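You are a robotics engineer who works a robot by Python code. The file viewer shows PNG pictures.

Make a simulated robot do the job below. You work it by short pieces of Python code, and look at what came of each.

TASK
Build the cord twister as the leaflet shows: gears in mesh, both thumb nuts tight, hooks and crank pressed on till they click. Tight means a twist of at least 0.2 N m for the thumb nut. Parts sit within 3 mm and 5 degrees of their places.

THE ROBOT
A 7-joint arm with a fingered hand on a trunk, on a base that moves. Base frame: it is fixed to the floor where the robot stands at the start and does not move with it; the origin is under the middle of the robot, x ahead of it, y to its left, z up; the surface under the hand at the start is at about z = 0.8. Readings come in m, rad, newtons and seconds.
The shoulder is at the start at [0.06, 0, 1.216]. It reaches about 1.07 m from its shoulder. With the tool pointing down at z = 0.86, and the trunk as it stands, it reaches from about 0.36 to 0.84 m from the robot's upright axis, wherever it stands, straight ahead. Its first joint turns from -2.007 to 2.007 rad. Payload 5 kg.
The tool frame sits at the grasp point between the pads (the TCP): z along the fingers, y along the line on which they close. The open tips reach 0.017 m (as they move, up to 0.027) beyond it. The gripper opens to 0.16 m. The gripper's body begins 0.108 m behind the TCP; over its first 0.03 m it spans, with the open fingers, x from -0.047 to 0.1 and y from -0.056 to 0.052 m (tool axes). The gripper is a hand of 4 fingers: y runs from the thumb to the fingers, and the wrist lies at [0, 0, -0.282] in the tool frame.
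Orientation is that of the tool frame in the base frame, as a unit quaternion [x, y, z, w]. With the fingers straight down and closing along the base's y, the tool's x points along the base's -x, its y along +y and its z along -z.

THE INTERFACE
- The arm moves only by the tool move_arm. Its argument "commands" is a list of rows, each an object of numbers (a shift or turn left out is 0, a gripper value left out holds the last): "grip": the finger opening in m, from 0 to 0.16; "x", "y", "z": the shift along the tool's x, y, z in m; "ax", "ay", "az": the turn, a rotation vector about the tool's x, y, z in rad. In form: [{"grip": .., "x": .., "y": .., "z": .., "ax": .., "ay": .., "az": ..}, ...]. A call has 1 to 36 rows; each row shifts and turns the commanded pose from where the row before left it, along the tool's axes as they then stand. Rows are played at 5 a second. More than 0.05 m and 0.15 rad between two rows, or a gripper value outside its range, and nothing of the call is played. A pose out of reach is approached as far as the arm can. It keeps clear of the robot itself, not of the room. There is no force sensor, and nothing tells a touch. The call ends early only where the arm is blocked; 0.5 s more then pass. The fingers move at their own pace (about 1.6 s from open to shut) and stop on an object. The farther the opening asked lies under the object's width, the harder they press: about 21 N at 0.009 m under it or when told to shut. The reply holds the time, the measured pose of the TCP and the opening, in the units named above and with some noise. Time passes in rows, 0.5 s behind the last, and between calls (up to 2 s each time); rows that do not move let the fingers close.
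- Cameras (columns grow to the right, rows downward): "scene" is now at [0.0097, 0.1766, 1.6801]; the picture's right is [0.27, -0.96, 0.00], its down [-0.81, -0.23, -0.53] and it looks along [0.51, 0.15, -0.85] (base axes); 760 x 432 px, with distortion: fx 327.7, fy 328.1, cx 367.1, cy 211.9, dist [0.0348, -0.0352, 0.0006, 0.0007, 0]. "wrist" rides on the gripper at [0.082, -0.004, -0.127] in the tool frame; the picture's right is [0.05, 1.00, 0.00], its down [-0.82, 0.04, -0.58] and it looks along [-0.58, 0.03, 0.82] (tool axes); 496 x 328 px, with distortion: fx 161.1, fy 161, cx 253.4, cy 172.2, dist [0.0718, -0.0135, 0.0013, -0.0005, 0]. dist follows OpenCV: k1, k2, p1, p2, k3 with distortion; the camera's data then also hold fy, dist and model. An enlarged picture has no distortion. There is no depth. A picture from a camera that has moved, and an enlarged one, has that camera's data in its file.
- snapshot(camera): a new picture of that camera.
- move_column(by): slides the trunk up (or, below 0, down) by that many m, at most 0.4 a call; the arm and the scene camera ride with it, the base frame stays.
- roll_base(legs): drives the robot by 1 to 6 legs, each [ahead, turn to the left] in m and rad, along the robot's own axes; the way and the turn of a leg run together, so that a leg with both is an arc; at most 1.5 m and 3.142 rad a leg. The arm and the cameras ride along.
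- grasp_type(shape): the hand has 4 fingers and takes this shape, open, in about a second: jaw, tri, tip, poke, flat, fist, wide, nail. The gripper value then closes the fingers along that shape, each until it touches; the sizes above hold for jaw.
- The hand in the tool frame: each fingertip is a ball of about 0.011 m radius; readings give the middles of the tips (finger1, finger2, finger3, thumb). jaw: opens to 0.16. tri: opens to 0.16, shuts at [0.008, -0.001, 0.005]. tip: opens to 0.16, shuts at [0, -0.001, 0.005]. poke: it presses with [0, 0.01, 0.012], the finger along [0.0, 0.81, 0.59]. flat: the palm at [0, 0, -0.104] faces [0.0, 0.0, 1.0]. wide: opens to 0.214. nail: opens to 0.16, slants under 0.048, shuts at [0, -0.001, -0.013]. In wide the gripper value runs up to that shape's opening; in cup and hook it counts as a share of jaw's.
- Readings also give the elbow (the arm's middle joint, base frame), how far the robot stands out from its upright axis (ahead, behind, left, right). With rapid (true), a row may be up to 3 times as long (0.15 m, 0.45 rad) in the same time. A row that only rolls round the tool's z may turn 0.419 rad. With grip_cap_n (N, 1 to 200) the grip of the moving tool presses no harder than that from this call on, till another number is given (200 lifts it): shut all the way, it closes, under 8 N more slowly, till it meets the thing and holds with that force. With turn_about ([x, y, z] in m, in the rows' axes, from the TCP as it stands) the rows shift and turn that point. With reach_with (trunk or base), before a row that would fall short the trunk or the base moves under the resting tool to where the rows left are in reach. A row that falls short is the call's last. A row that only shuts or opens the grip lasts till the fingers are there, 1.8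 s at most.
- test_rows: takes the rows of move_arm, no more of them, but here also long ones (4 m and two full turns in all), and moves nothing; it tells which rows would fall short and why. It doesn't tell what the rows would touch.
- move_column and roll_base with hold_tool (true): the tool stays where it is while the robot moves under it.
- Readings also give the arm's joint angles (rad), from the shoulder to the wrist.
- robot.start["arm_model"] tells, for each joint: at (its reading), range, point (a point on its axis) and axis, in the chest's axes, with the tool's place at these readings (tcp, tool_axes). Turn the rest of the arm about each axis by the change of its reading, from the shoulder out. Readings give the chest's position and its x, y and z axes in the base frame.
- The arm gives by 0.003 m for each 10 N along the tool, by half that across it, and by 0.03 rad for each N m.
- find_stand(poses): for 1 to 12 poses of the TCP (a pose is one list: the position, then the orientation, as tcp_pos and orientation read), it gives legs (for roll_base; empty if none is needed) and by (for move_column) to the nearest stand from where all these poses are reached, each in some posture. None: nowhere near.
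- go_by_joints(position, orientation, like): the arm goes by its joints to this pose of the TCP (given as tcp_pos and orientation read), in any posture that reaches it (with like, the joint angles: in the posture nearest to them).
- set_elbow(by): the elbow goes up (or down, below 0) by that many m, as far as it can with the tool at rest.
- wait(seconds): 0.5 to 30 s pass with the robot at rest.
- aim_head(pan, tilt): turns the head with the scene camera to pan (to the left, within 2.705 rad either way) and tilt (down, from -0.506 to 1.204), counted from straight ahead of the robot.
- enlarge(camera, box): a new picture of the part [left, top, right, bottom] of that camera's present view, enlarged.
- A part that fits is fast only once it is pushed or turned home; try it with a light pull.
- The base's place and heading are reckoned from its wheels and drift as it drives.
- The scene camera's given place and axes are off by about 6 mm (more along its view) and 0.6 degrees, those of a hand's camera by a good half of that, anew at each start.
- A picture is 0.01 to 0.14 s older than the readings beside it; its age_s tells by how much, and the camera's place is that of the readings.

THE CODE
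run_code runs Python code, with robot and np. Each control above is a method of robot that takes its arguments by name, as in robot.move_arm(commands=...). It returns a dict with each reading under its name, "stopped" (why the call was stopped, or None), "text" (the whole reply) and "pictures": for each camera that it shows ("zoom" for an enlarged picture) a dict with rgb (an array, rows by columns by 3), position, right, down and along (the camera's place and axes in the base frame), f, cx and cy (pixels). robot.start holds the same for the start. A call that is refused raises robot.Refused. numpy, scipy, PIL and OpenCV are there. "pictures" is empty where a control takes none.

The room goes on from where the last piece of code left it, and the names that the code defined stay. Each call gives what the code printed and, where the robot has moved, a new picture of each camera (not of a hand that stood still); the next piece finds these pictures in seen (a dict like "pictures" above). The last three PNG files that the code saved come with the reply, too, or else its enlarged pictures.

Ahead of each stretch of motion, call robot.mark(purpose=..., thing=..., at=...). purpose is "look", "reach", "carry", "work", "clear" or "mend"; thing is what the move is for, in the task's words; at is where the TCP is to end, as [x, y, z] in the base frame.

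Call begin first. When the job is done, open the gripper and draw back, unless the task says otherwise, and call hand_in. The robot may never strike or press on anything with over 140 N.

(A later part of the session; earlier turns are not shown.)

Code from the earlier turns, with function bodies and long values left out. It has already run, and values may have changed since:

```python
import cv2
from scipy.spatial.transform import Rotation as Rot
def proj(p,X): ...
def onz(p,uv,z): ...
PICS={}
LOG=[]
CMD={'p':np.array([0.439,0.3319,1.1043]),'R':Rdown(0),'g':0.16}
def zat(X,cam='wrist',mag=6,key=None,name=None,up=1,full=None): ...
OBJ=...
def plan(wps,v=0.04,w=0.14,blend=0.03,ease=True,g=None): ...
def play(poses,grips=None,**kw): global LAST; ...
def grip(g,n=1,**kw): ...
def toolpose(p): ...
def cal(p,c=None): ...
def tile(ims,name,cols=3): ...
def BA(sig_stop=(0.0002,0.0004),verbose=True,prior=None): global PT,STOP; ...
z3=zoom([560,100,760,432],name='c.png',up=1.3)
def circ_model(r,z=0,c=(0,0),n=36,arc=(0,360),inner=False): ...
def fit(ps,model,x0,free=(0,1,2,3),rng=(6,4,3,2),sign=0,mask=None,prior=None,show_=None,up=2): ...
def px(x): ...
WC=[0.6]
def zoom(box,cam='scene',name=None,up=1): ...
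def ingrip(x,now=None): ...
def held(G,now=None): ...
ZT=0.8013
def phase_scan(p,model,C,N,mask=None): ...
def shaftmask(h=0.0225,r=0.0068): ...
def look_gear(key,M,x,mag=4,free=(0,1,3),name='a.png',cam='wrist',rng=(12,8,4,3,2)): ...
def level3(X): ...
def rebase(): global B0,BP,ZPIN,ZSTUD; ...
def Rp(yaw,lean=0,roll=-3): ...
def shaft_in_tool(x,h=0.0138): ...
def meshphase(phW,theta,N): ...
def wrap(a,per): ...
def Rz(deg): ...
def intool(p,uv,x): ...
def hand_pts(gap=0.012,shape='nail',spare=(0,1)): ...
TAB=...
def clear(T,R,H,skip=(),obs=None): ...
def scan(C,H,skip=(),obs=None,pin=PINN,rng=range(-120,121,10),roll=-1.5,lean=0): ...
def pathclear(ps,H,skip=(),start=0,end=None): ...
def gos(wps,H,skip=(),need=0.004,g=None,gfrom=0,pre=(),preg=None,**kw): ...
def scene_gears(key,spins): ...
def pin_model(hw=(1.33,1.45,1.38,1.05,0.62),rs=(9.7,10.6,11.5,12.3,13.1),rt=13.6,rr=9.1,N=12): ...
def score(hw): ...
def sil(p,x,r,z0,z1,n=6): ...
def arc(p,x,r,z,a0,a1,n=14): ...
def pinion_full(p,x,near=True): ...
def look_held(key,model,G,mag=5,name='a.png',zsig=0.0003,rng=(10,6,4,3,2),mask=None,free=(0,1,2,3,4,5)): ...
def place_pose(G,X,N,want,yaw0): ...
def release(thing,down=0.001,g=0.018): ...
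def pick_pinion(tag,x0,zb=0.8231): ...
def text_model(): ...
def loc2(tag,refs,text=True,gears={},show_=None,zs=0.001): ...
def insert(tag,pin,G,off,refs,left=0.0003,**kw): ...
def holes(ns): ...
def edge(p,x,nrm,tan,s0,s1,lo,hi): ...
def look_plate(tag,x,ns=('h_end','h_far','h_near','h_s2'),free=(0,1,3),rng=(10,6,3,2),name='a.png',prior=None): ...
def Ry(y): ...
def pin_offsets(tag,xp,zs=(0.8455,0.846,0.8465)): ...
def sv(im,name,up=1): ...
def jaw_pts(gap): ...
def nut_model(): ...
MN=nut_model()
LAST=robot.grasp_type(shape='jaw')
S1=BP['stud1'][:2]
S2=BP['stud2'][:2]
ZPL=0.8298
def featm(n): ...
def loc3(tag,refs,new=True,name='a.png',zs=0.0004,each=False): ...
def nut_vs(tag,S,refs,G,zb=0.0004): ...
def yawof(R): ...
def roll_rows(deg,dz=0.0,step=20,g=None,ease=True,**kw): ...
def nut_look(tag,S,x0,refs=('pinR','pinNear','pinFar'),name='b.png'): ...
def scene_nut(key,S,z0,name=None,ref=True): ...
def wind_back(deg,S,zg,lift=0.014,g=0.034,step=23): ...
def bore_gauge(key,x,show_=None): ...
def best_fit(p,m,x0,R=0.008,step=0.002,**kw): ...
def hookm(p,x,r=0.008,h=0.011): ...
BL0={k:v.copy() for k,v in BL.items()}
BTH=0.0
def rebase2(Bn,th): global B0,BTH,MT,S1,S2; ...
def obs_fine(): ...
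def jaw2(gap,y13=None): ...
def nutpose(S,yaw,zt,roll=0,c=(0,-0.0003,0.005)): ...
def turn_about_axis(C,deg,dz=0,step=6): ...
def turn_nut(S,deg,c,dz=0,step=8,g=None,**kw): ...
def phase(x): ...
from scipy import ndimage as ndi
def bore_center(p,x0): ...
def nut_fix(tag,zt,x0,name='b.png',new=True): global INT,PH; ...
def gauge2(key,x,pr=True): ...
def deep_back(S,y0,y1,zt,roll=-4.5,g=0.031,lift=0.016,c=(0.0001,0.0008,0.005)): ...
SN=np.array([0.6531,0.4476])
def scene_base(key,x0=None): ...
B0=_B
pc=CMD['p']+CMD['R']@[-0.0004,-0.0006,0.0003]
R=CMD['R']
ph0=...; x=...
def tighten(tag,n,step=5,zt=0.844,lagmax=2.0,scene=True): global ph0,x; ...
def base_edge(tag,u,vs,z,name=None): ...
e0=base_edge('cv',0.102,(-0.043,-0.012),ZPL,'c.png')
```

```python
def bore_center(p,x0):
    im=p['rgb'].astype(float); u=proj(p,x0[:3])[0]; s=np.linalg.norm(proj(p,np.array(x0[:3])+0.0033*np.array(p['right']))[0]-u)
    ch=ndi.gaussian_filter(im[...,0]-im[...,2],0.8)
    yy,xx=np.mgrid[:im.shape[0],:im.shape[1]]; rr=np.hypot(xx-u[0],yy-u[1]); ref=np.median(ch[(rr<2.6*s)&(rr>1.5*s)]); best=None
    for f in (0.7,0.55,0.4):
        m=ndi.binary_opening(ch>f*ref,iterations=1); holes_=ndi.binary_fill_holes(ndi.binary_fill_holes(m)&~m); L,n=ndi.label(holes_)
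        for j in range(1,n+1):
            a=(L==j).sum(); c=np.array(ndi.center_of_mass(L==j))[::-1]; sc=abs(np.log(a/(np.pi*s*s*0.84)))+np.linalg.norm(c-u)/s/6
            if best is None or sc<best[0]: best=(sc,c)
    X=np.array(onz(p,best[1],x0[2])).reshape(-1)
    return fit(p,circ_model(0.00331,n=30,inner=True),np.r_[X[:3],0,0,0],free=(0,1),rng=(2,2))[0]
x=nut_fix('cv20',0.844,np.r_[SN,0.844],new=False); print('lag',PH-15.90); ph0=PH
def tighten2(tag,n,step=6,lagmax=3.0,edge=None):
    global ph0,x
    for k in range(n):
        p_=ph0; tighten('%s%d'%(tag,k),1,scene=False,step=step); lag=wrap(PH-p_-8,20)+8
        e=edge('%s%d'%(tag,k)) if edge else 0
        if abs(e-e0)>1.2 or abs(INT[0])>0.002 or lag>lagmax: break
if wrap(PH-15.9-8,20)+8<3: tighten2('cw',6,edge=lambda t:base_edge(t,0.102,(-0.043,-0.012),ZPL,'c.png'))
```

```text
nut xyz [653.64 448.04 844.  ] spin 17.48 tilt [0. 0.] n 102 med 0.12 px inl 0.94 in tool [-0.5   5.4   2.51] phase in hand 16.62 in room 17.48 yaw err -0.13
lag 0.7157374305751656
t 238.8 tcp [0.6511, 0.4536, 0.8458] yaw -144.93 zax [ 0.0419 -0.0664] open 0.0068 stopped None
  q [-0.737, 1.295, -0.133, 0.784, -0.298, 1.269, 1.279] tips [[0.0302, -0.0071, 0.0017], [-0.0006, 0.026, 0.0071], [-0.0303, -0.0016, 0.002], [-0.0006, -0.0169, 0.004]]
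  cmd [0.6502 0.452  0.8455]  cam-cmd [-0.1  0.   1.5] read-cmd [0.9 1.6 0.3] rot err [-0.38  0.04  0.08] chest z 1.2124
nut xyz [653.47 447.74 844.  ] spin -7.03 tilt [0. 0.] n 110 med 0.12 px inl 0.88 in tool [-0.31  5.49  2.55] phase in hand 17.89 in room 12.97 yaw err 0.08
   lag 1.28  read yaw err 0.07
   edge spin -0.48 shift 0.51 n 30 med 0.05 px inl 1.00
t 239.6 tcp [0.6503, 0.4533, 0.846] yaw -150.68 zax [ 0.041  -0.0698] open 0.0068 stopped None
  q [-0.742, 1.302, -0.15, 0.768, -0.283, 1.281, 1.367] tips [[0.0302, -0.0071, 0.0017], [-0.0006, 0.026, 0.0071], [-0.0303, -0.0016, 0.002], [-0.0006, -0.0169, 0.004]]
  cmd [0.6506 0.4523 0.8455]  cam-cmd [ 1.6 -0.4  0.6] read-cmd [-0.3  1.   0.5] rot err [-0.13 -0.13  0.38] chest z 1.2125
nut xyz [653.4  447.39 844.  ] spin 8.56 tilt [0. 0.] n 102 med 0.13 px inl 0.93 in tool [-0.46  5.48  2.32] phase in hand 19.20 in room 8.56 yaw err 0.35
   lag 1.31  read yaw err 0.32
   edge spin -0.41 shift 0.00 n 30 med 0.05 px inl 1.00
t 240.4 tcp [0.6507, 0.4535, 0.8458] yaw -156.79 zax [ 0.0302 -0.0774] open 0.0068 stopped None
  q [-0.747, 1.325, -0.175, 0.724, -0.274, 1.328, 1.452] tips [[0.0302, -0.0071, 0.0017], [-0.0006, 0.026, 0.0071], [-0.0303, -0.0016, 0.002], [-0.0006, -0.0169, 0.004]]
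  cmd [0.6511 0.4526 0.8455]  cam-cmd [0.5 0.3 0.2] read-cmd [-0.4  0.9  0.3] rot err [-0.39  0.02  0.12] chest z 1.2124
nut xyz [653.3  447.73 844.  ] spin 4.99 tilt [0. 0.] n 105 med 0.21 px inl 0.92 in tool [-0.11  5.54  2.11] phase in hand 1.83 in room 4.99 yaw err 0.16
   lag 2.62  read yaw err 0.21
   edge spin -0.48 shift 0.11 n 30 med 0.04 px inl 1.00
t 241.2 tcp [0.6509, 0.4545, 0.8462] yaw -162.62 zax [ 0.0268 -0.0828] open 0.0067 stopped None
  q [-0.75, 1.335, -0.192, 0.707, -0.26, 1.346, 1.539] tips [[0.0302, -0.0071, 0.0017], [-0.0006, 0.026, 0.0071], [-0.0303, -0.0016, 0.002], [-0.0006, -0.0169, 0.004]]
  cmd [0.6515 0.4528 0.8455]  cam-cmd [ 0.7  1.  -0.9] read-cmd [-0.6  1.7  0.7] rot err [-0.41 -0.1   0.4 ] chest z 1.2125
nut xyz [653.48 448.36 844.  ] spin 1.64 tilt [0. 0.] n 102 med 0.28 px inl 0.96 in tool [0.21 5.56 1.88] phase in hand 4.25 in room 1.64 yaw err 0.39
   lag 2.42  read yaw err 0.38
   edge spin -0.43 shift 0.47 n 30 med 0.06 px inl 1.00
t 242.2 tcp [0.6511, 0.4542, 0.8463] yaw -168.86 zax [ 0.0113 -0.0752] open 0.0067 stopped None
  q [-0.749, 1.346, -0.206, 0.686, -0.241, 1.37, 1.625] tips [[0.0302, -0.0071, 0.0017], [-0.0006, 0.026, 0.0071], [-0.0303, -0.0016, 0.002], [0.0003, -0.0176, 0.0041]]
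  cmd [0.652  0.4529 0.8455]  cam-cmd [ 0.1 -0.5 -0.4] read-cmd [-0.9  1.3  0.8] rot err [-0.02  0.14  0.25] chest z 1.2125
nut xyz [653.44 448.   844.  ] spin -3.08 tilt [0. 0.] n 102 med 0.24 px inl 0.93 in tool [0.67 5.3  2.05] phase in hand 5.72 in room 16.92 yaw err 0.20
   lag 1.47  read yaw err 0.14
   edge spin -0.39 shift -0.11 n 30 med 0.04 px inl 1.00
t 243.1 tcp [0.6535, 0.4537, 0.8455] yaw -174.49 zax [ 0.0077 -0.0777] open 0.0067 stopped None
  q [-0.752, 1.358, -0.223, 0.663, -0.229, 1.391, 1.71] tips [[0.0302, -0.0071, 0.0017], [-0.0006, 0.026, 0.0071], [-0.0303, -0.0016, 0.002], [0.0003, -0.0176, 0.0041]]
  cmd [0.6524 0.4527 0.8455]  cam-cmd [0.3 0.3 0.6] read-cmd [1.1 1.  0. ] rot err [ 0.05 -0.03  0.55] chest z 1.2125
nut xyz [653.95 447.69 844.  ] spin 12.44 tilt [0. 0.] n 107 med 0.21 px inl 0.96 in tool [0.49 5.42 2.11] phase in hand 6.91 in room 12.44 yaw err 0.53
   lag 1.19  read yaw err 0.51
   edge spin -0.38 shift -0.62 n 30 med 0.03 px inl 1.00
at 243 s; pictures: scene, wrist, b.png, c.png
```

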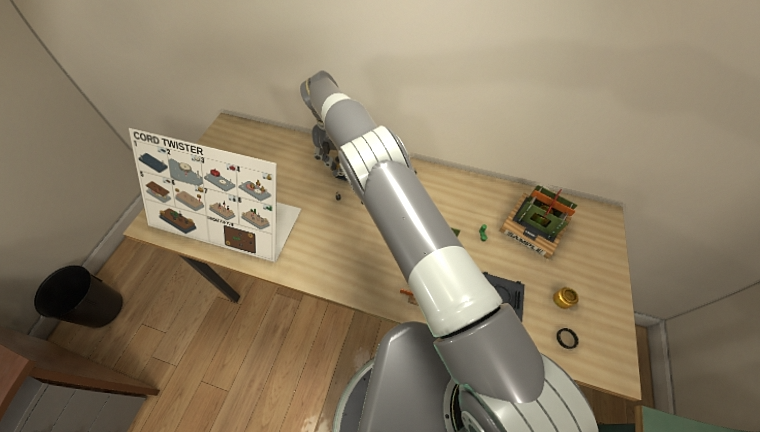

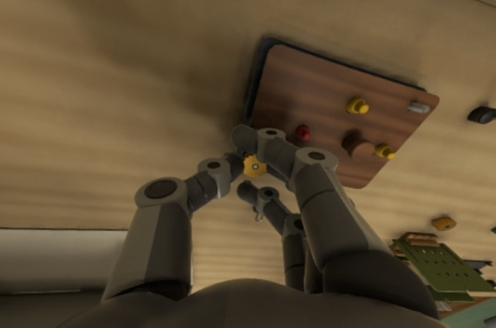

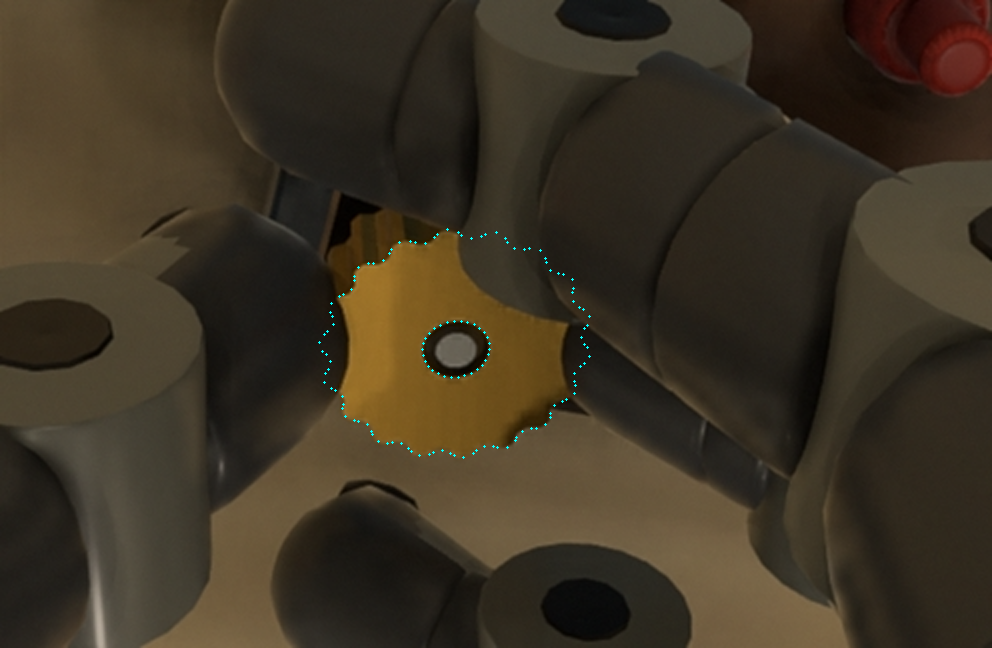

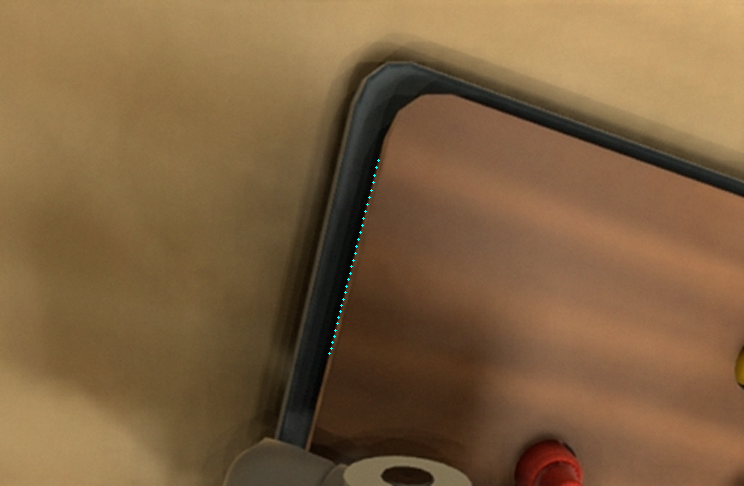

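```python
tighten2('cx',3,edge=lambda t:base_edge(t,0.102,(-0.043,-0.012),ZPL,'c.png'))
h=gauge2('Wcx20_nut',x) if 'Wcx20_nut' in PICS else None
phL=PH; yL=LAST['joint angles']; camL=toolpose(robot.snapshot(camera='wrist')['pictures']['wrist'])[1]
eL=base_edge('cyL',0.102,(-0.043,-0.012),ZPL)-yawof(camL)
robot.mark(purpose='clear',thing='thumb nut',at=(CMD['p']+[0,0,0.05]).tolist())
pc=CMD['p']+CMD['R']@[0,0.003,0]
play([(CMD['p'],CMD['R']),(pc,CMD['R'])],[0.027,0.027],grip_cap_n=20)
x=nut_fix('cy',0.8438,x); h=gauge2('Wcy_nut',x)
cam=toolpose(robot.snapshot(camera='wrist')['pictures']['wrist'])[1]; eF=base_edge('cyF',0.102,(-0.043,-0.012),ZPL)-yawof(cam)
print('spring-back by nut %.2f deg, by plate edge %.2f deg'%(wrap(PH-phL,20),wrap(eF-eL,360)),'q',np.array(LAST['joint angles'])-yL)
```

```text
t 244.0 tcp [0.6538, 0.4537, 0.8455] yaw 179.32 zax [-0.0025 -0.0879] open 0.0063 stopped None
  q [-0.752, 1.384, -0.246, 0.613, -0.225, 1.443, 1.794] tips [[0.0302, -0.0071, 0.0017], [-0.0003, 0.0268, 0.0064], [-0.0303, -0.0016, 0.002], [0.0003, -0.0176, 0.0041]]
  cmd [0.653  0.4529 0.8455]  cam-cmd [0.7 0.8 0.5] read-cmd [0.8 0.8 0. ] rot err [-0.46  0.24  0.41] chest z 1.2125
nut xyz [654.38 447.85 844.  ] spin 11.27 tilt [0. 0.] n 105 med 0.27 px inl 0.93 in tool [0.9  5.44 2.12] phase in hand 11.90 in room 11.27 yaw err 0.37
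   lag 4.99  read yaw err 0.32
   edge spin -0.48 shift -0.57 n 30 med 0.04 px inl 1.00
   edge spin -0.47 shift -0.57 n 30 med 0.05 px inl 1.00
t 245.7 tcp [0.652, 0.4504, 0.8447] yaw 179.09 zax [-0.0047 -0.0859] open 0.0296 stopped None
  q [-0.752, 1.37, -0.243, 0.642, -0.218, 1.422, 1.801] tips [[0.0304, 0.0265, 0.006], [0.0, 0.029, 0.0073], [-0.0301, 0.0239, 0.0054], [0.0, -0.0272, 0.0039]]
  cmd [0.653  0.4499 0.8457]  cam-cmd [-1.2  1.1  0.4] read-cmd [-1.   0.5 -1. ] rot err [-0.43  0.31  0.13] chest z 1.2124
nut xyz [653.52 447.63 843.8 ] spin -7.95 tilt [0. 0.] n 138 med 0.09 px inl 1.00 in tool [1.35 2.65 1.94] phase in hand 12.93 in room 12.05 yaw err 0.12
  Wcy_nut: nut top above stud -0.10 mm (r 2.00 err 0.016 lateral 0.00)
   edge spin -0.36 shift -0.81 n 30 med 0.08 px inl 1.00
spring-back by nut 1.04 deg, by plate edge 0.39 deg q [ 0.    -0.014  0.003  0.029  0.007 -0.021  0.007]
at 246 s; pictures: scene, wrist, c.png, b.png
```

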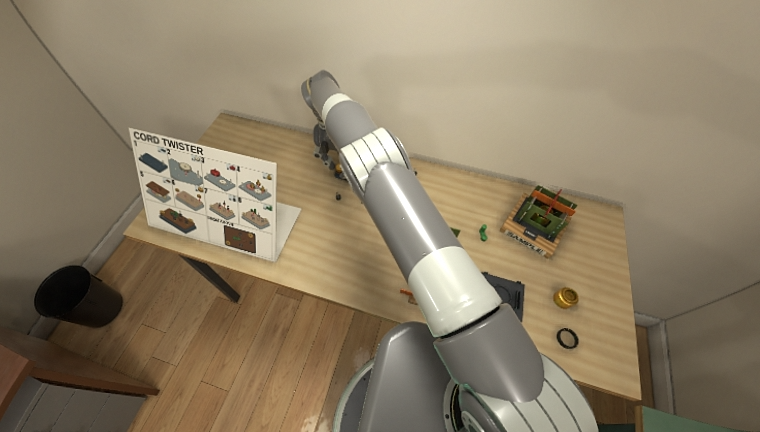

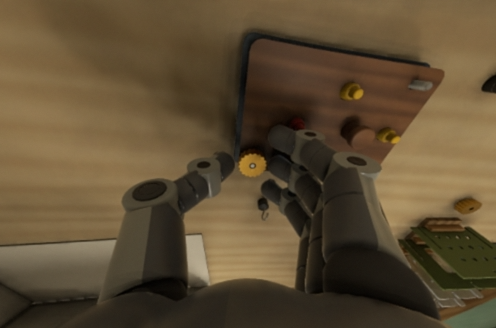

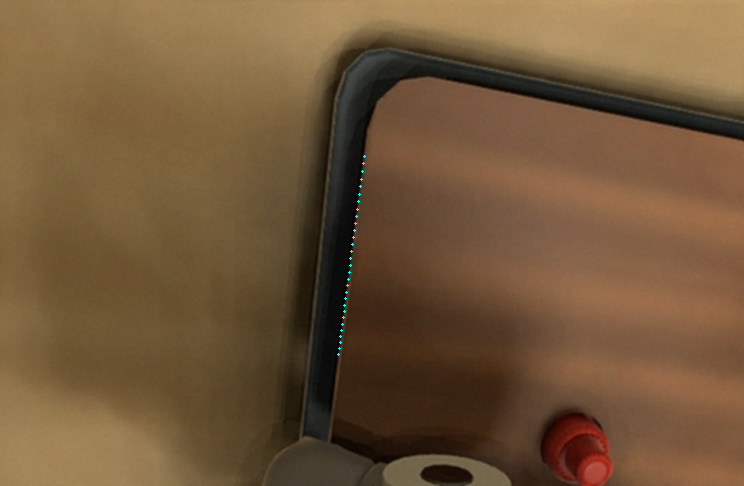

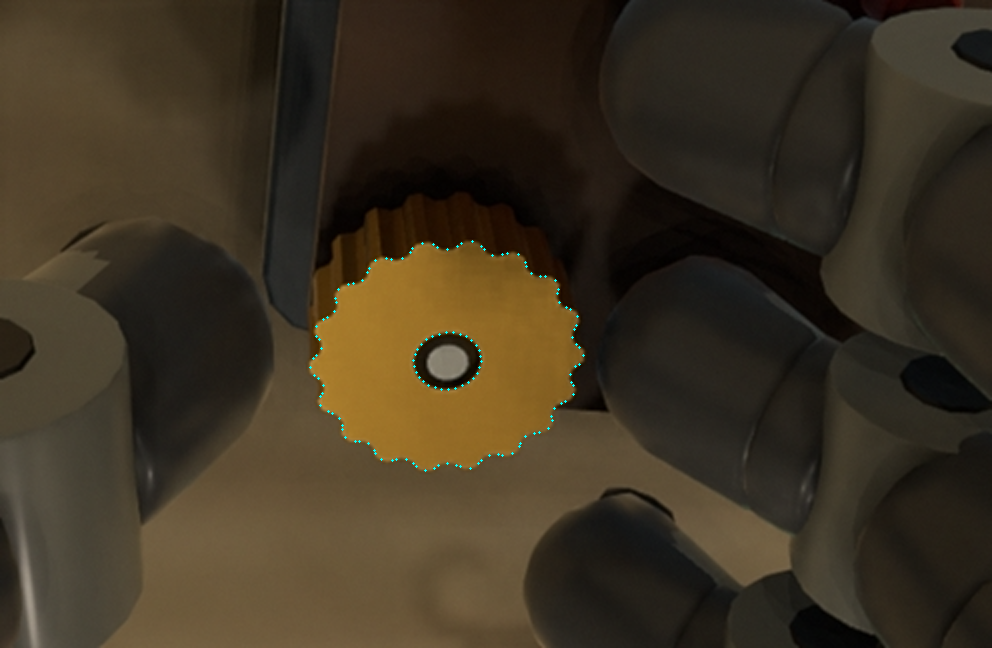

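```python
z1=zoom([600,290,700,347]); z2=zoom([100,60,260,151]); 
PICS['Swall_r']=z1; PICS['Swall_l']=z2
def grid(z):
    im=np.ascontiguousarray(np.clip(z['rgb']*1.4,0,255).astype(np.uint8)); p=cal(z)
    for dx,col in ((0,(255,0,0)),(0.02,(0,255,0)),(0.04,(0,128,255))):
        ys=np.arange(-2,3,0.01); X=np.stack([0.783+0.0392*ys+dx,ys,0*ys],1)
        for u in proj(p,X):
            if np.all(np.abs(u)<3000): cv2.circle(im,(int(u[0]),int(u[1])),1,col,-1)
    ys=np.arange(-2,3,0.005); X=np.stack([0.783+0.0392*ys,ys,0*ys+ZT],1)
    for u in proj(p,X):
        if np.all(np.abs(u)<3000): cv2.circle(im,(int(u[0]),int(u[1])),1,(0,255,255),-1)
    return im
sv(grid(z1),'a.png',2); sv(grid(z2),'b.png',2)
z3=zat([0.80,0.35,0.80],key='Wcy_wall',mag=2); sv(grid(z3),'c.png',2)
```

```text
Traceback (most recent call last):
  File "code138", line 14, in <module>
    z3=zat([0.80,0.35,0.80],key='Wcy_wall',mag=2); sv(grid(z3),'c.png',2)
                                                      ~~~~^^^^
  File "code138", line 4, in grid
    im=np.ascontiguousarray(np.clip(z['rgb']*1.4,0,255).astype(np.uint8)); p=cal(z)
                                    ~^^^^^^^
TypeError: 'NoneType' object is not subscriptable
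at 246 s; pictures: a.png, b.png
```

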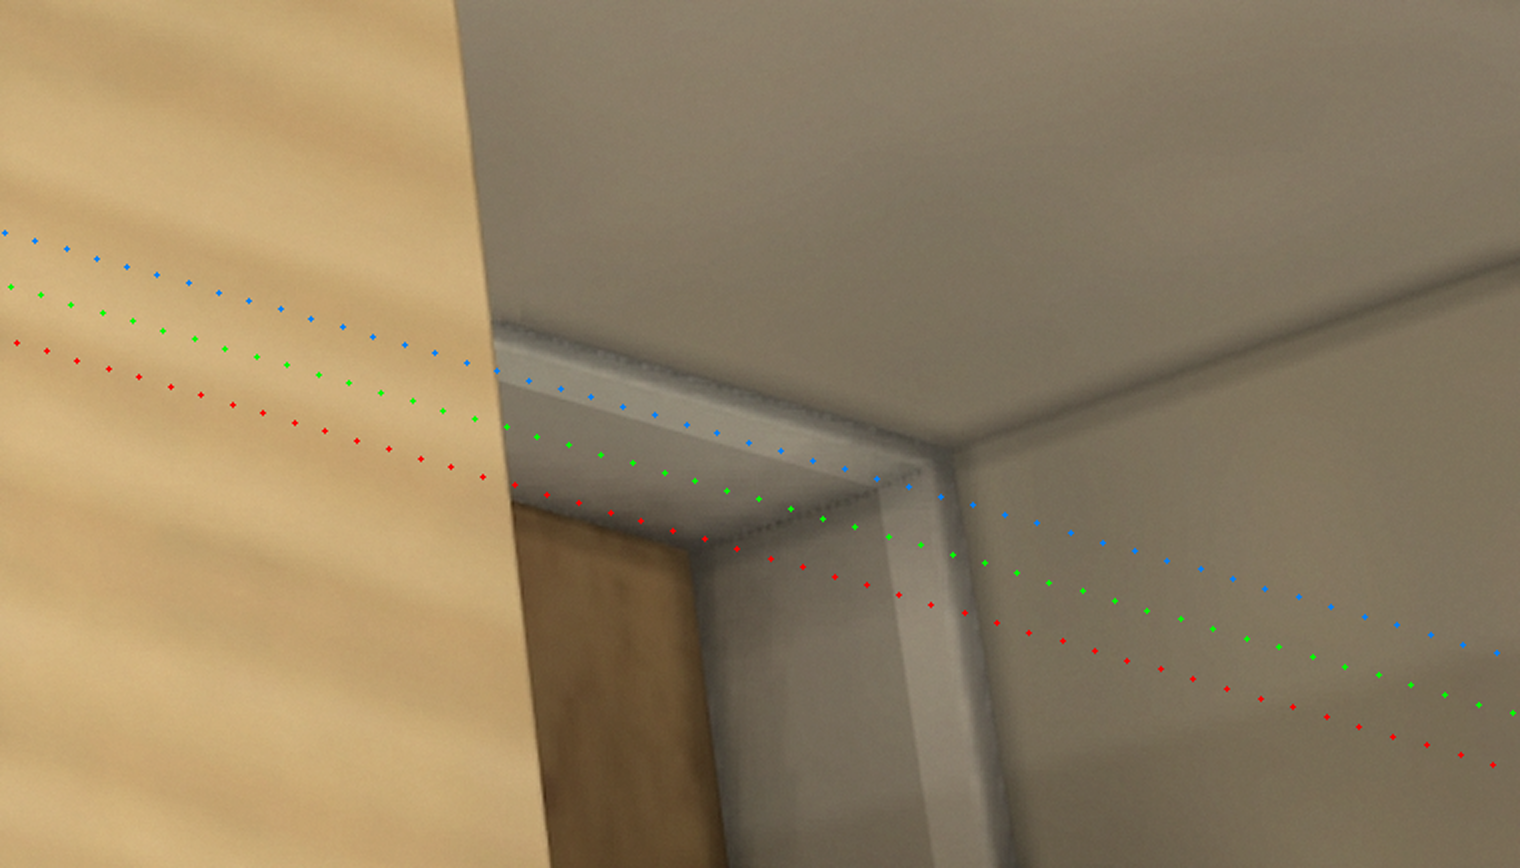

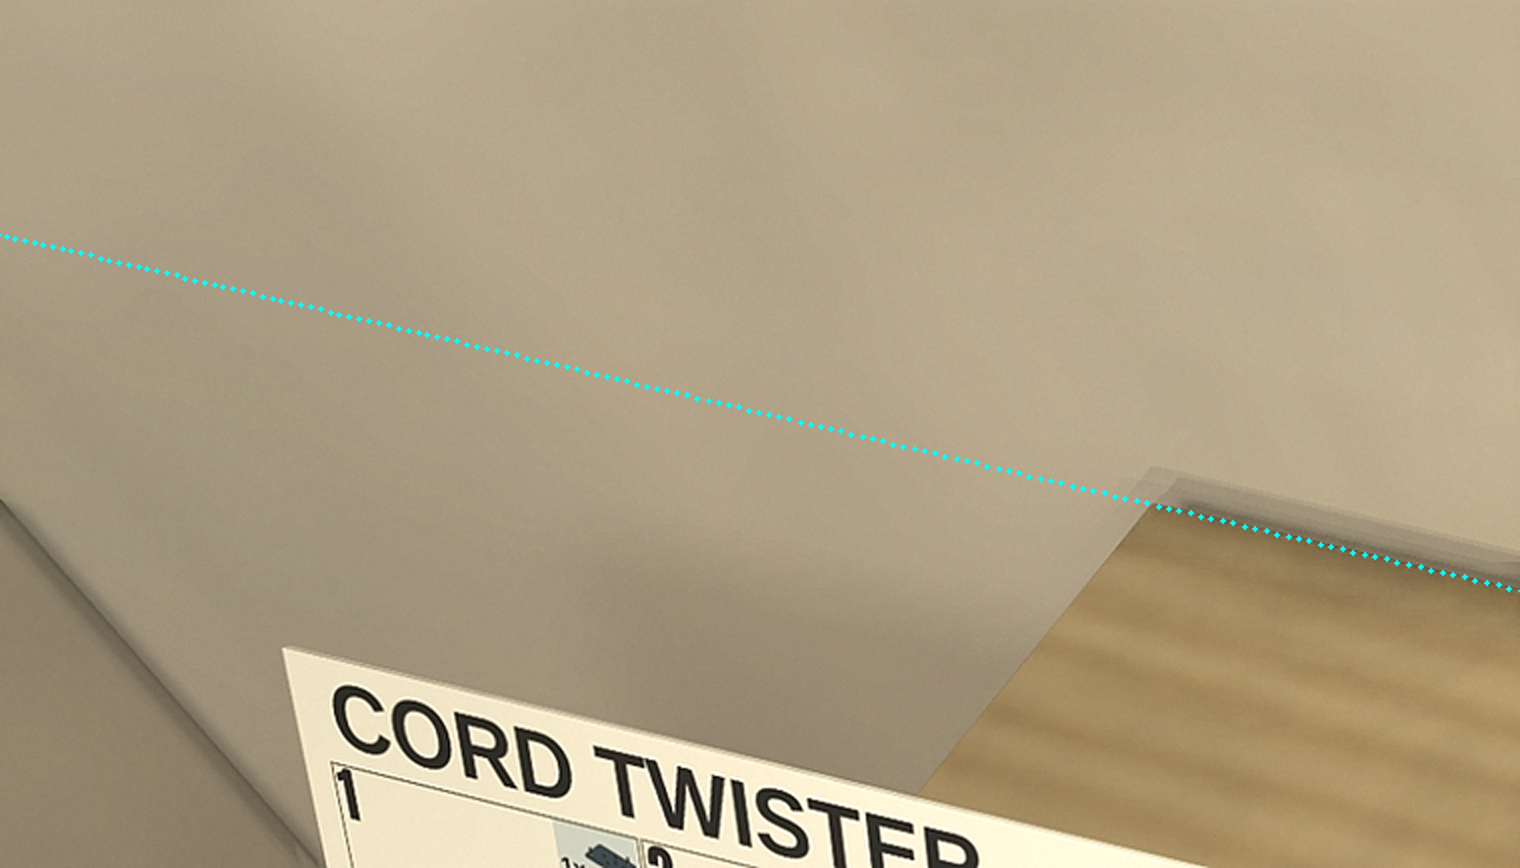

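```python
rebase2(np.array([0.6533,0.4477])-Rz(-0.3)[:2,:2]@BL0['stud1'],-0.3); print(B0,S1,S2)
TAB['stud1']=(S1[0],S1[1],0.0135,0.844)
def show_scan(nm,H,zt,roll,c=(0,0.001,0.005),rng=range(-160,171,10)):
    print(nm,' '.join('%d:%.0f%s'%(y,c_[0]*1000,'' if c_[0]>0.003 else '('+c_[1]+')') for y in rng for c_ in [clear(*nutpose(S2,y,zt,roll,c),H,skip=('stud2',),obs=obs_fine())]))
for roll in (0,-4.5):
    print('roll',roll)
    show_scan('open ',jaw2(0.030),0.8415,roll)
    show_scan('mid  ',jaw2(0.025,0.012),0.8415,roll)
    show_scan('full ',jaw2(0.020,-0.005),0.8415,roll,c=(0,0.005,0.005))
```

```text
[0.6835 0.356 ] [0.6533 0.4477] [0.7215 0.3176]
roll 0
open  -160:-21(wall) -150:-13(wall) -140:-6(knob) -130:-6(knob) -120:-3(knob) -110:-2(pinEnd_top) -100:-7(pinEnd_top) -90:-8(pinEnd_top) -80:-4(pinEnd_top) -70:1(pinEnd_top) -60:1(wall) -50:-2(pinFar) -40:-5(pinFar_top) -30:-4(pinFar_top) -20:-2(knob) -10:-7(knob) 0:-11(knob) 10:-11(knob) 20:-7(knob) 30:-9(pinEnd_top) 40:-11(pinEnd_top) 50:-9(pinEnd_top) 60:-3(pinEnd_top) 70:-7(knob) 80:-11(knob) 90:-11(knob) 100:-7(knob) 110:-2(knob) 120:-6(pinEnd_top) 130:-11(pinEnd_top) 140:-13(wall) 150:-21(wall) 160:-26(wall) 170:-29(wall)
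mid   -160:-21(wall) -150:-13(wall) -140:-4(knob) -130:-4(knob) -120:-1(knob) -110:-1(pinEnd_top) -100:-5(pinEnd_top) -90:-5(pinEnd_top) -80:-3(pinEnd_top) -70:2(pinEnd_top) -60:4 -50:2(pinFar_top) -40:2(pinFar_top) -30:1(knob) -20:-2(knob) -10:-5(knob) 0:-5(knob) 10:-5(pinEnd) 20:-6(pinEnd) 30:-7(pinEnd_top) 40:-5(pinEnd_top) 50:-3(knob) 60:-0(knob) 70:1(pinEnd_top) 80:-3(pinEnd_top) 90:-5(knob) 100:-5(knob) 110:-2(knob) 120:1(pinEnd_top) 130:-4(pinEnd_top) 140:-13(wall) 150:-21(wall) 160:-26(wall) 170:-29(wall)
full  -160:-19(wall) -150:-10(wall) -140:-5(knob) -130:-5(knob) -120:-2(knob) -110:-2(pinEnd_top) -100:-6(pinEnd_top) -90:-7(pinEnd_top) -80:-4(pinEnd_top) -70:1(pinEnd_top) -60:2(knob) -50:3(knob) -40:-1(pinEnd) -30:-5(pinEnd) -20:-6(pinEnd) -10:-4(pinEnd) 0:-2(pinEnd_top) 10:0(pinEnd_top) 20:3(pinEnd_top) 30:4 40:1(knob) 50:1(knob) 60:3(wall) 70:-2(wall) 80:-5(wall) 90:-5(wall) 100:-4(wall) 110:-0(wall) 120:3 130:-6(wall) 140:-16(wall) 150:-23(wall) 160:-28(wall) 170:-30(wall)
roll -4.5
open  -160:-16(wall) -150:-7(wall) -140:-9(knob) -130:-8(knob) -120:-5(knob) -110:-3(pinEnd_top) -100:-8(pinEnd_top) -90:-9(pinEnd_top) -80:-6(pinEnd_top) -70:0(pinEnd) -60:2(pinFar) -50:-1(pinFar) -40:-4(pinFar_top) -30:-2(pinFar_top) -20:-2(knob) -10:-7(knob) 0:-10(knob) 10:-9(knob) 20:-4(knob) 30:-9(pinEnd_top) 40:-11(pinEnd_top) 50:-7(pinEnd_top) 60:-1(pinEnd_top) 70:-5(knob) 80:-9(knob) 90:-10(knob) 100:-7(knob) 110:-2(wall) 120:-5(pinEnd_top) 130:-11(wall) 140:-20(wall) 150:-26(wall) 160:-30(wall) 170:-30(wall)
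mid   -160:-16(wall) -150:-7(wall) -140:-7(knob) -130:-7(knob) -120:-3(knob) -110:-3(pinEnd_top) -100:-7(pinEnd_top) -90:-8(pinEnd_top) -80:-5(pinEnd_top) -70:1(pinEnd_top) -60:5 -50:4 -40:4 -30:1(knob) -20:-2(knob) -10:-3(knob) 0:-2(knob) 10:-5(pinEnd) 20:-5(pinEnd_top) 30:-6(pinEnd_top) 40:-4(pinEnd_top) 50:-0(knob) 60:2(wall) 70:-3(wall) 80:-6(wall) 90:-6(wall) 100:-5(wall) 110:-2(knob) 120:-1(wall) 130:-11(wall) 140:-20(wall) 150:-26(wall) 160:-30(wall) 170:-30(wall)
full  -160:-15(wall) -150:-5(wall) -140:-8(knob) -130:-8(knob) -120:-4(knob) -110:-3(pinEnd_top) -100:-8(pinEnd_top) -90:-9(pinEnd_top) -80:-5(pinEnd_top) -70:0(pinEnd) -60:2(knob) -50:3(knob) -40:-1(pinEnd) -30:-5(pinEnd) -20:-6(pinEnd) -10:-4(pinEnd) 0:-1(pinEnd_top) 10:1(pinEnd_top) 20:4 30:6 40:4 50:4 60:-1(wall) 70:-6(wall) 80:-9(wall) 90:-9(wall) 100:-8(wall) 110:-4(wall) 120:-4(wall) 130:-14(wall) 140:-23(wall) 150:-28(wall) 160:-31(wall) 170:-31(wall)
at 246 s; pictures: none, as the robot has not moved
```

```python
def thumb_pt(gap): return np.array([0,-0.013-gap/2,0.004])
res=[]
for gap in (0.0,0.012):
  H=jaw_pts(gap)
  for yaw in range(-70,131,10):
    for roll in (-8,-12,-16):
        for lean in (-8,0,8):
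            R=Rp(yaw,lean,roll); cs=[]
            for a in range(0,360,45):
                c=np.r_[S2+0.009*np.array([np.cos(np.radians(a)),np.sin(np.radians(a))]),0.844+0.013-0.002]
                cs.append(clear(c-R@thumb_pt(gap),R,H,skip=('stud2',),obs=obs_fine()))
            low=min((R@(np.array([xx,0.011+gap/2,0.006])-thumb_pt(gap)))[2]+0.002 for xx in (0,))
            res.append((round(min(cs)[0]*1000,1),min(cs)[1],gap,yaw,roll,lean,round(low*1000,1)))
res.sort(reverse=True); print(*res[:25],sep='\n')
N2=PT['nut2']
print([(y,round(c[0]*1000),c[1]) for y in range(-60,61,10) for c in [clear(np.r_[N2[:2],0.8183],Rp(y,0,0),jaw_pts(0.036),skip=('nut2',))]])
```

```text
(np.float64(4.3), 'wall', 0.012, -30, -16, 0, np.float64(10.0))
(np.float64(3.5), 'pinFar_top', 0.0, -40, -16, 0, np.float64(6.7))
(np.float64(3.5), 'pinFar_top', 0.0, -70, -16, 8, np.float64(6.6))
(np.float64(2.4), 'knob', 0.012, -20, -16, 0, np.float64(10.0))
(np.float64(2.1), 'wall', 0.012, -30, -12, 0, np.float64(7.5))
(np.float64(2.1), 'wall', 0.012, -50, -16, 8, np.float64(9.9))
(np.float64(2.0), 'pinFar_top', 0.012, -30, -16, 8, np.float64(9.9))
(np.float64(2.0), 'pinFar_top', 0.012, -40, -16, 8, np.float64(9.9))
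(np.float64(1.8), 'knob', 0.012, 10, -16, 0, np.float64(10.0))
(np.float64(1.8), 'knob', 0.012, 0, -16, 0, np.float64(10.0))
(np.float64(1.8), 'knob', 0.012, -10, -16, 0, np.float64(10.0))
(np.float64(1.7), 'knob', 0.012, 40, -16, 8, np.float64(9.9))
(np.float64(1.5), 'knob', 0.0, 70, -8, 8, np.float64(3.3))
(np.float64(1.1), 'wall', 0.0, -50, -16, 0, np.float64(6.7))
(np.float64(1.0), 'knob', 0.012, 80, -8, 8, np.float64(5.0))
(np.float64(0.9), 'wall', 0.0, -20, -16, -8, np.float64(6.6))
(np.float64(0.9), 'wall', 0.0, -40, -12, 0, np.float64(5.0))
(np.float64(0.9), 'wall', 0.0, -70, -16, 0, np.float64(6.7))
(np.float64(0.3), 'pinFar_top', 0.0, -60, -16, 8, np.float64(6.6))
(np.float64(0.2), 'knob', 0.012, -20, -12, 0, np.float64(7.5))
(np.float64(0.1), 'wall', 0.0, -60, -16, 0, np.float64(6.7))
(np.float64(0.1), 'wall', 0.0, -70, -12, 8, np.float64(5.0))
(np.float64(0.0), 'wall', 0.012, 120, -8, 0, np.float64(5.0))
(np.float64(-0.1), 'wall', 0.012, -30, -8, 0, np.float64(5.0))
(np.float64(-0.1), 'knob', 0.0, 20, -12, 0, np.float64(5.0))
[(-60, -15, 'rack'), (-50, -15, 'rack'), (-40, -8, 'rack'), (-30, 2, 'rack'), (-20, 13, 'rack'), (-10, 15, 'rack'), (0, 8, 'rack'), (10, -2, 'rack'), (20, -11, 'rack'), (30, -13, 'rack'), (40, -13, 'rack'), (50, -13, 'rack'), (60, -13, 'rack')]
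at 246 s; pictures: none, as the robot has not moved
```

```python
res=[]
for gap in (0.03,0.05,0.07):
  H=jaw_pts(gap)
  for yaw in range(-70,131,10):
    for roll in (-6,-9,-12):
        for lean in (-6,0,6):
            R=Rp(yaw,lean,roll); cs=[]
            for a in range(0,360,45):
                c=np.r_[S2+0.009*np.array([np.cos(np.radians(a)),np.sin(np.radians(a))]),0.844+0.013-0.002]
                cs.append(clear(c-R@thumb_pt(gap),R,H,skip=('stud2',),obs=obs_fine()))
            res.append((float(round(min(cs)[0]*1000,1)),min(cs)[1],gap,yaw,roll,lean))
res.sort(reverse=True); print(*res[:12],sep='\n')
print(*[r for r in res if r[5]==0 and r[3]<=30][:14],sep='\n')
```

```text
(18.1, 'pinEnd_top', 0.07, 120, -6, 6)
(18.1, 'pinEnd_top', 0.07, 120, -6, 0)
(18.1, 'pinEnd_top', 0.07, 120, -6, -6)
(18.1, 'pinEnd_top', 0.07, 120, -9, 0)
(18.1, 'pinEnd_top', 0.07, 120, -9, -6)
(18.1, 'pinEnd_top', 0.07, 120, -12, -6)
(18.1, 'pinEnd_top', 0.07, 110, -6, 6)
(18.1, 'pinEnd_top', 0.07, 110, -6, 0)
(18.1, 'pinEnd_top', 0.07, 110, -6, -6)
(18.1, 'pinEnd_top', 0.07, 110, -9, 0)
(18.1, 'pinEnd_top', 0.07, 110, -9, -6)
(18.1, 'pinEnd_top', 0.07, 110, -12, -6)
(15.2, 'wall', 0.07, 20, -12, 0)
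(15.1, 'wall', 0.07, 10, -12, 0)
(13.2, 'wall', 0.07, 30, -12, 0)
(12.5, 'wall', 0.07, 0, -12, 0)
(12.1, 'wall', 0.05, 0, -12, 0)
(11.2, 'wall', 0.05, -10, -12, 0)
(11.2, 'red_top', 0.07, 20, -9, 0)
(11.2, 'red_top', 0.07, 10, -9, 0)
(11.1, 'red_top', 0.07, 0, -9, 0)
(11.0, 'pinNear_top', 0.07, 30, -9, 0)
(9.9, 'wall', 0.07, -10, -12, 0)
(9.6, 'knob', 0.05, 10, -12, 0)
(9.4, 'red_top', 0.05, -10, -9, 0)
(8.8, 'wall', 0.07, -10, -9, 0)
at 246 s; pictures: none, as the robot has not moved
```

```python
show_scan('place',jaw2(0.025,0.009),0.8468,0,c=(0,0,0.005),rng=range(-90,31,5))
p0,R0=CMD['p'].copy(),CMD['R'].copy()
robot.mark(purpose='reach',thing='thumb nut',at=np.r_[N2[:2],0.818].tolist())
WC[0]=0.5
T=np.r_[N2[:2],0.818]; R=Rp(-15,0,0)
wps=[(p0+[0,0,0.028],Rp(-178,0,-3),0.012),(np.array([0.635,0.39,0.895]),Rp(-140,0,0)),(np.array([0.595,0.22,0.895]),Rp(-65,0,0)),(T+[0.012,0.012,0.062],Rp(-18,0,0)),(T+[0,0,0.026],R,0.015)]
ps=plan(wps,blend=0.02); H=jaw_pts(0.036)
print([round(clear(p_,Q,H,skip=('nut2','stud1'),obs=obs_fine())[0]*1000) for p_,Q in ps])
play(ps,[0.030]*3+[0.036]*(len(ps)-3))
xn=nut_fix('da',0.8157,N2)
zb=zat(OBJ['base'],cam='scene',key='Sda_base',name='c.png',up=1.5); scene_base('Sda_base')
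```

```text
place -90:-1(pinEnd_top) -85:-1(pinEnd_top) -80:0(pinEnd_top) -75:2(pinEnd_top) -70:4 -65:6 -60:6 -55:6 -50:6 -45:5 -40:3 -35:2(knob) -30:1(knob) -25:0(knob) -20:-1(knob) -15:-1(knob) -10:-1(knob) -5:-1(knob) 0:-1(pinEnd_top) 5:-2(pinEnd_top) 10:-3(pinEnd_top) 15:-4(pinEnd_top) 20:-4(pinEnd_top) 25:-3(pinEnd_top) 30:-3(pinEnd_top)
[-2, 6, 14, 18, 22, 26, 29, 31, 29, 29, 32, 38, 43, 50, 60, 53, 40, 35, 32, 31, 31, 31, 30, 24, 20, 18]
t 251.4 tcp [0.5455, 0.1002, 0.8449] yaw -15.17 zax [-0.004   0.0005] open 0.0359 stopped None
  q [0.12, 0.81, 0.384, 1.943, -0.74, 0.586, -0.771] tips [[0.03, 0.0287, 0.0065], [0.0, 0.0295, 0.0068], [-0.0297, 0.0285, 0.0066], [0.0005, -0.0304, 0.0041]]
  cmd [0.5476 0.0987 0.844 ]  cam-cmd [-1.9  2.3  0.5] read-cmd [-2.1  1.5  0.9] rot err [ 0.02  0.28 -0.17] chest z 1.215
nut xyz [547.36  97.47 815.7 ] spin -9.63 tilt [0. 0.] n 138 med 0.12 px inl 1.00 in tool [-1.36 -1.91 28.65] phase in hand 5.54 in room 10.37 yaw err -0.17
scene: base [683.53 356.27] spin -0.10 text centre [630.42 346.42] n 214 med 0.17 px inl 0.91
at 251 s; pictures: scene, wrist, b.png, c.png
```

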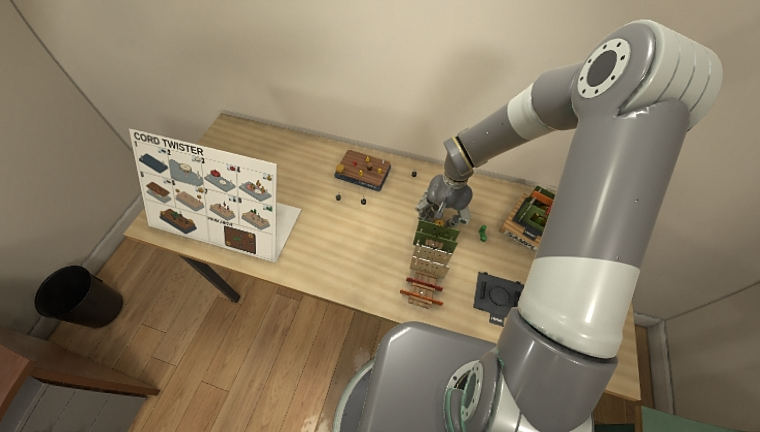

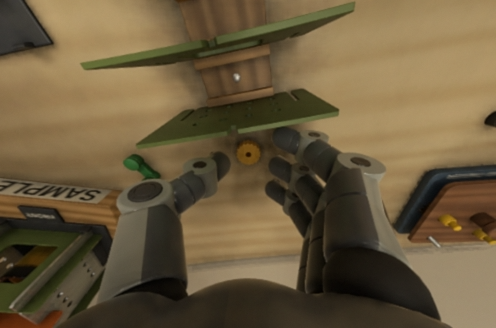

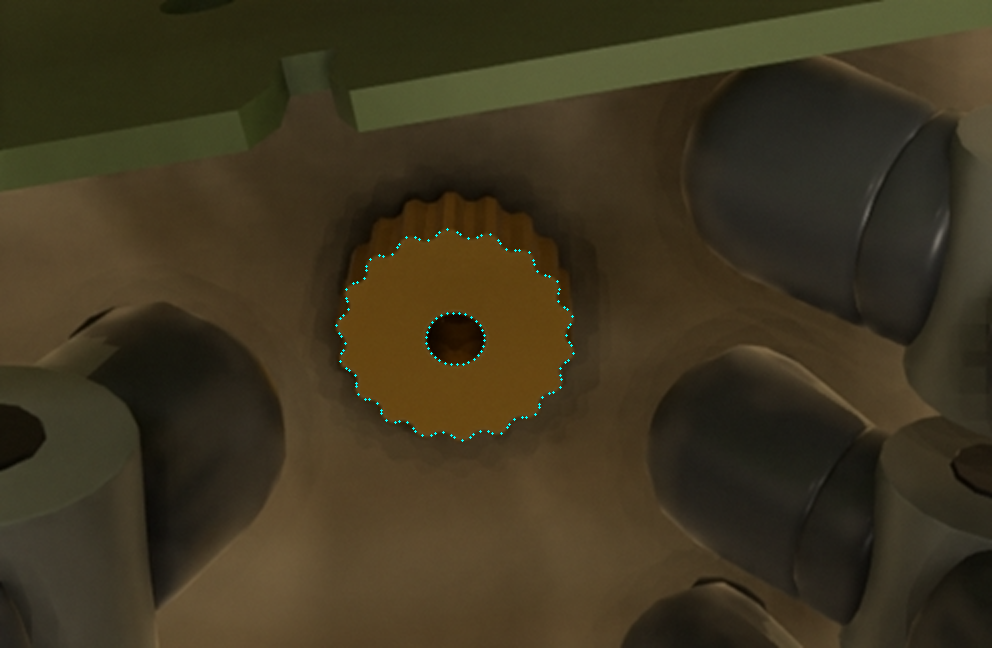

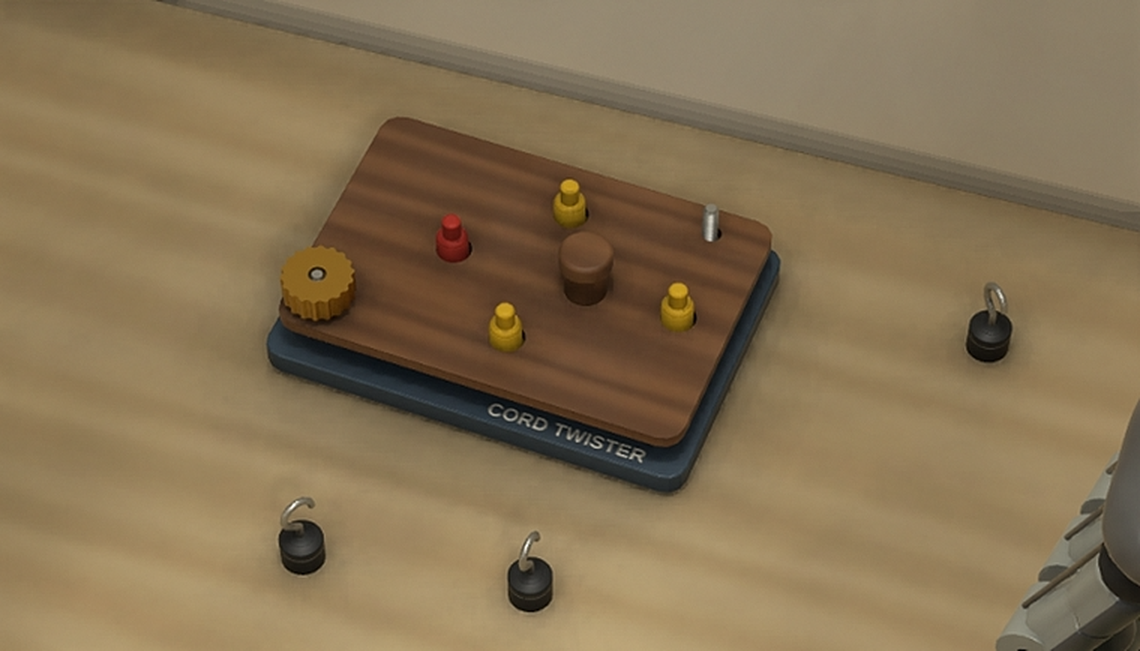

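```python
T=np.r_[CMD['p'][:2]+[0,-0.0013],0.818]; R=CMD['R']
play([(T+[0,0,dz],R) for dz in (0.019,0.011,0.005)],[0.035]*3)
xn=nut_fix('db',0.8157,xn)
T=T+R@[INT[0]-0.0002,INT[1]+0.0003,0]*0.8; T[2]=0.818
WC[0]=0.3
play([(T+[0,0,0.0015],R),(T,R)])
xn=nut_fix('dc',0.8157,xn)
if abs(INT[0])<0.0012:
    grip(0.0,n=3,grip_cap_n=3); xn=nut_fix('dd',0.8157,xn)
```

```text
t 252.4 tcp [0.5463, 0.0981, 0.8235] yaw -15.29 zax [-0.0037  0.0025] open 0.0353 stopped None
  q [0.101, 0.855, 0.358, 1.927, -0.75, 0.55, -0.745] tips [[0.0295, 0.0279, 0.0065], [0.0006, 0.0278, 0.0058], [-0.0297, 0.0285, 0.0066], [0.0005, -0.0304, 0.0041]]
  cmd [0.5476 0.0974 0.823 ]  cam-cmd [-0.3  1.6 -0.2] read-cmd [-1.3  0.7  0.5] rot err [ 0.01  0.28 -0.24] chest z 1.215
nut xyz [546.99  97.51 815.7 ] spin -9.61 tilt [0. 0.] n 134 med 0.23 px inl 0.97 in tool [ 0.08 -0.51  7.38] phase in hand 5.66 in room 10.39 yaw err -0.26
t 253.2 tcp [0.5461, 0.0984, 0.8179] yaw -15.17 zax [-0.004   0.0005] open 0.036 stopped None
  q [0.096, 0.862, 0.351, 1.927, -0.754, 0.538, -0.738] tips [[0.0295, 0.0279, 0.0065], [0.0006, 0.0278, 0.0058], [-0.0297, 0.0285, 0.0066], [0.0005, -0.0304, 0.0041]]
  cmd [0.5477 0.0972 0.818 ]  cam-cmd [-1.4  2.   0.7] read-cmd [-1.6  1.2 -0.1] rot err [ 0.09  0.23 -0.26] chest z 1.215
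nut xyz [546.82  98.04 815.7 ] spin -9.75 tilt [0. 0.] n 132 med 0.29 px inl 0.88 in tool [-0.25 -0.22  2.5 ] phase in hand 5.47 in room 10.25 yaw err -0.22
t 254.3 tcp [0.546, 0.0985, 0.8182] yaw -15.29 zax [-0.004   0.0005] open 0.0197 stopped None
  q [0.096, 0.862, 0.351, 1.927, -0.754, 0.539, -0.738] tips [[0.0297, 0.0181, 0.007], [-0.0001, 0.0238, 0.0077], [-0.03, 0.0153, 0.0054], [0.0002, -0.0242, 0.0039]]
  cmd [0.5477 0.0972 0.818 ]  cam-cmd [-1.6  2.   0.9] read-cmd [-1.7  1.3  0.2] rot err [ 0.04  0.27 -0.28] chest z 1.215
nut xyz [547.04  98.38 815.7 ] spin 10.04 tilt [0. 0.] n 132 med 0.30 px inl 0.87 in tool [-0.48  0.14  2.7 ] phase in hand 5.33 in room 10.04 yaw err -0.28
at 254 s; pictures: scene, wrist, b.png
```

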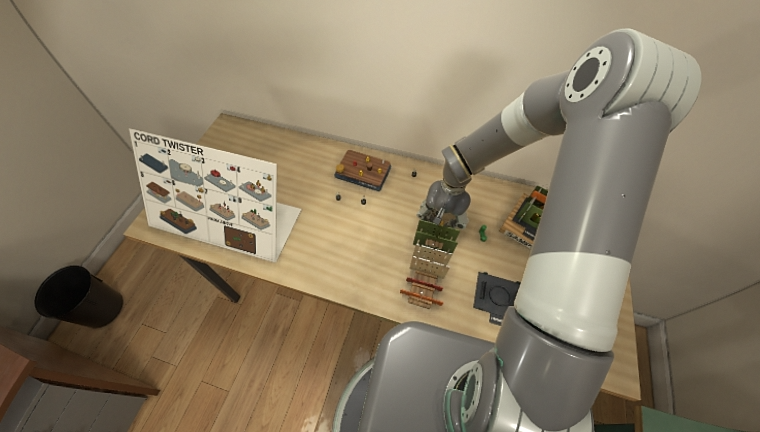

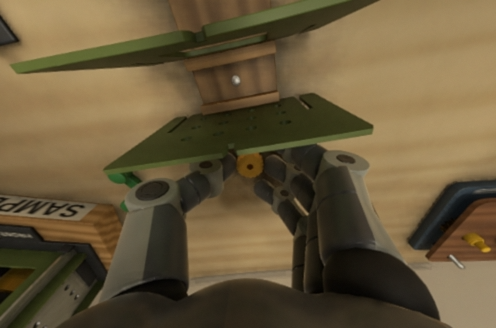

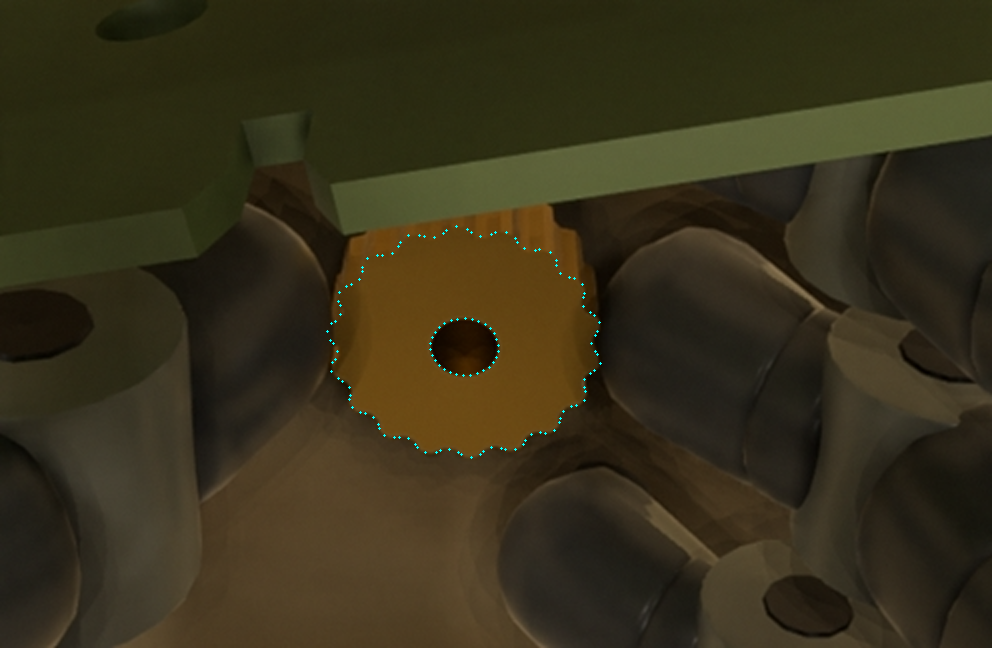

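```python
GN=ingrip(xn); TAB.pop('nut2')
robot.mark(purpose='carry',thing='thumb nut',at=np.r_[S2,0.852].tolist())
p0,R=CMD['p'].copy(),CMD['R']; WC[0]=0.3
play([(p0+[dx,0,dz],R) for dx,dz in ((0,0.0005),(0,0.002),(0,0.006),(0.002,0.014),(0.008,0.028))])
xh=look_held('Wde_nut2',MN,GN,zsig=0.002); print(px(held(GN)))
```

```text
t 255.9 tcp [0.5529, 0.0988, 0.8462] yaw -15.29 zax [-0.0037  0.0025] open 0.0032 stopped None
  q [0.127, 0.817, 0.387, 1.918, -0.737, 0.606, -0.796] tips [[0.0301, 0.0071, 0.0067], [-0.0007, 0.0175, 0.007], [-0.0308, 0.0075, 0.0057], [-0.0004, -0.0168, 0.0044]]
  cmd [0.5557 0.0972 0.846 ]  cam-cmd [-2.1  0.1  0.5] read-cmd [-2.8  1.6  0.2] rot err [ 0.    0.44 -0.29] chest z 1.215
Wde_nut2 xyz [552.37  98.39 847.05] spin 14.53 tilt [1.3  2.21] n 38 med 0.36 px inl 0.92 in tool [ 1.69  0.14 -0.79]
xyz [554.45  97.82 843.55] spin 10.03 tilt [0.02 0.06]
at 256 s; pictures: scene, wrist, a.png
```

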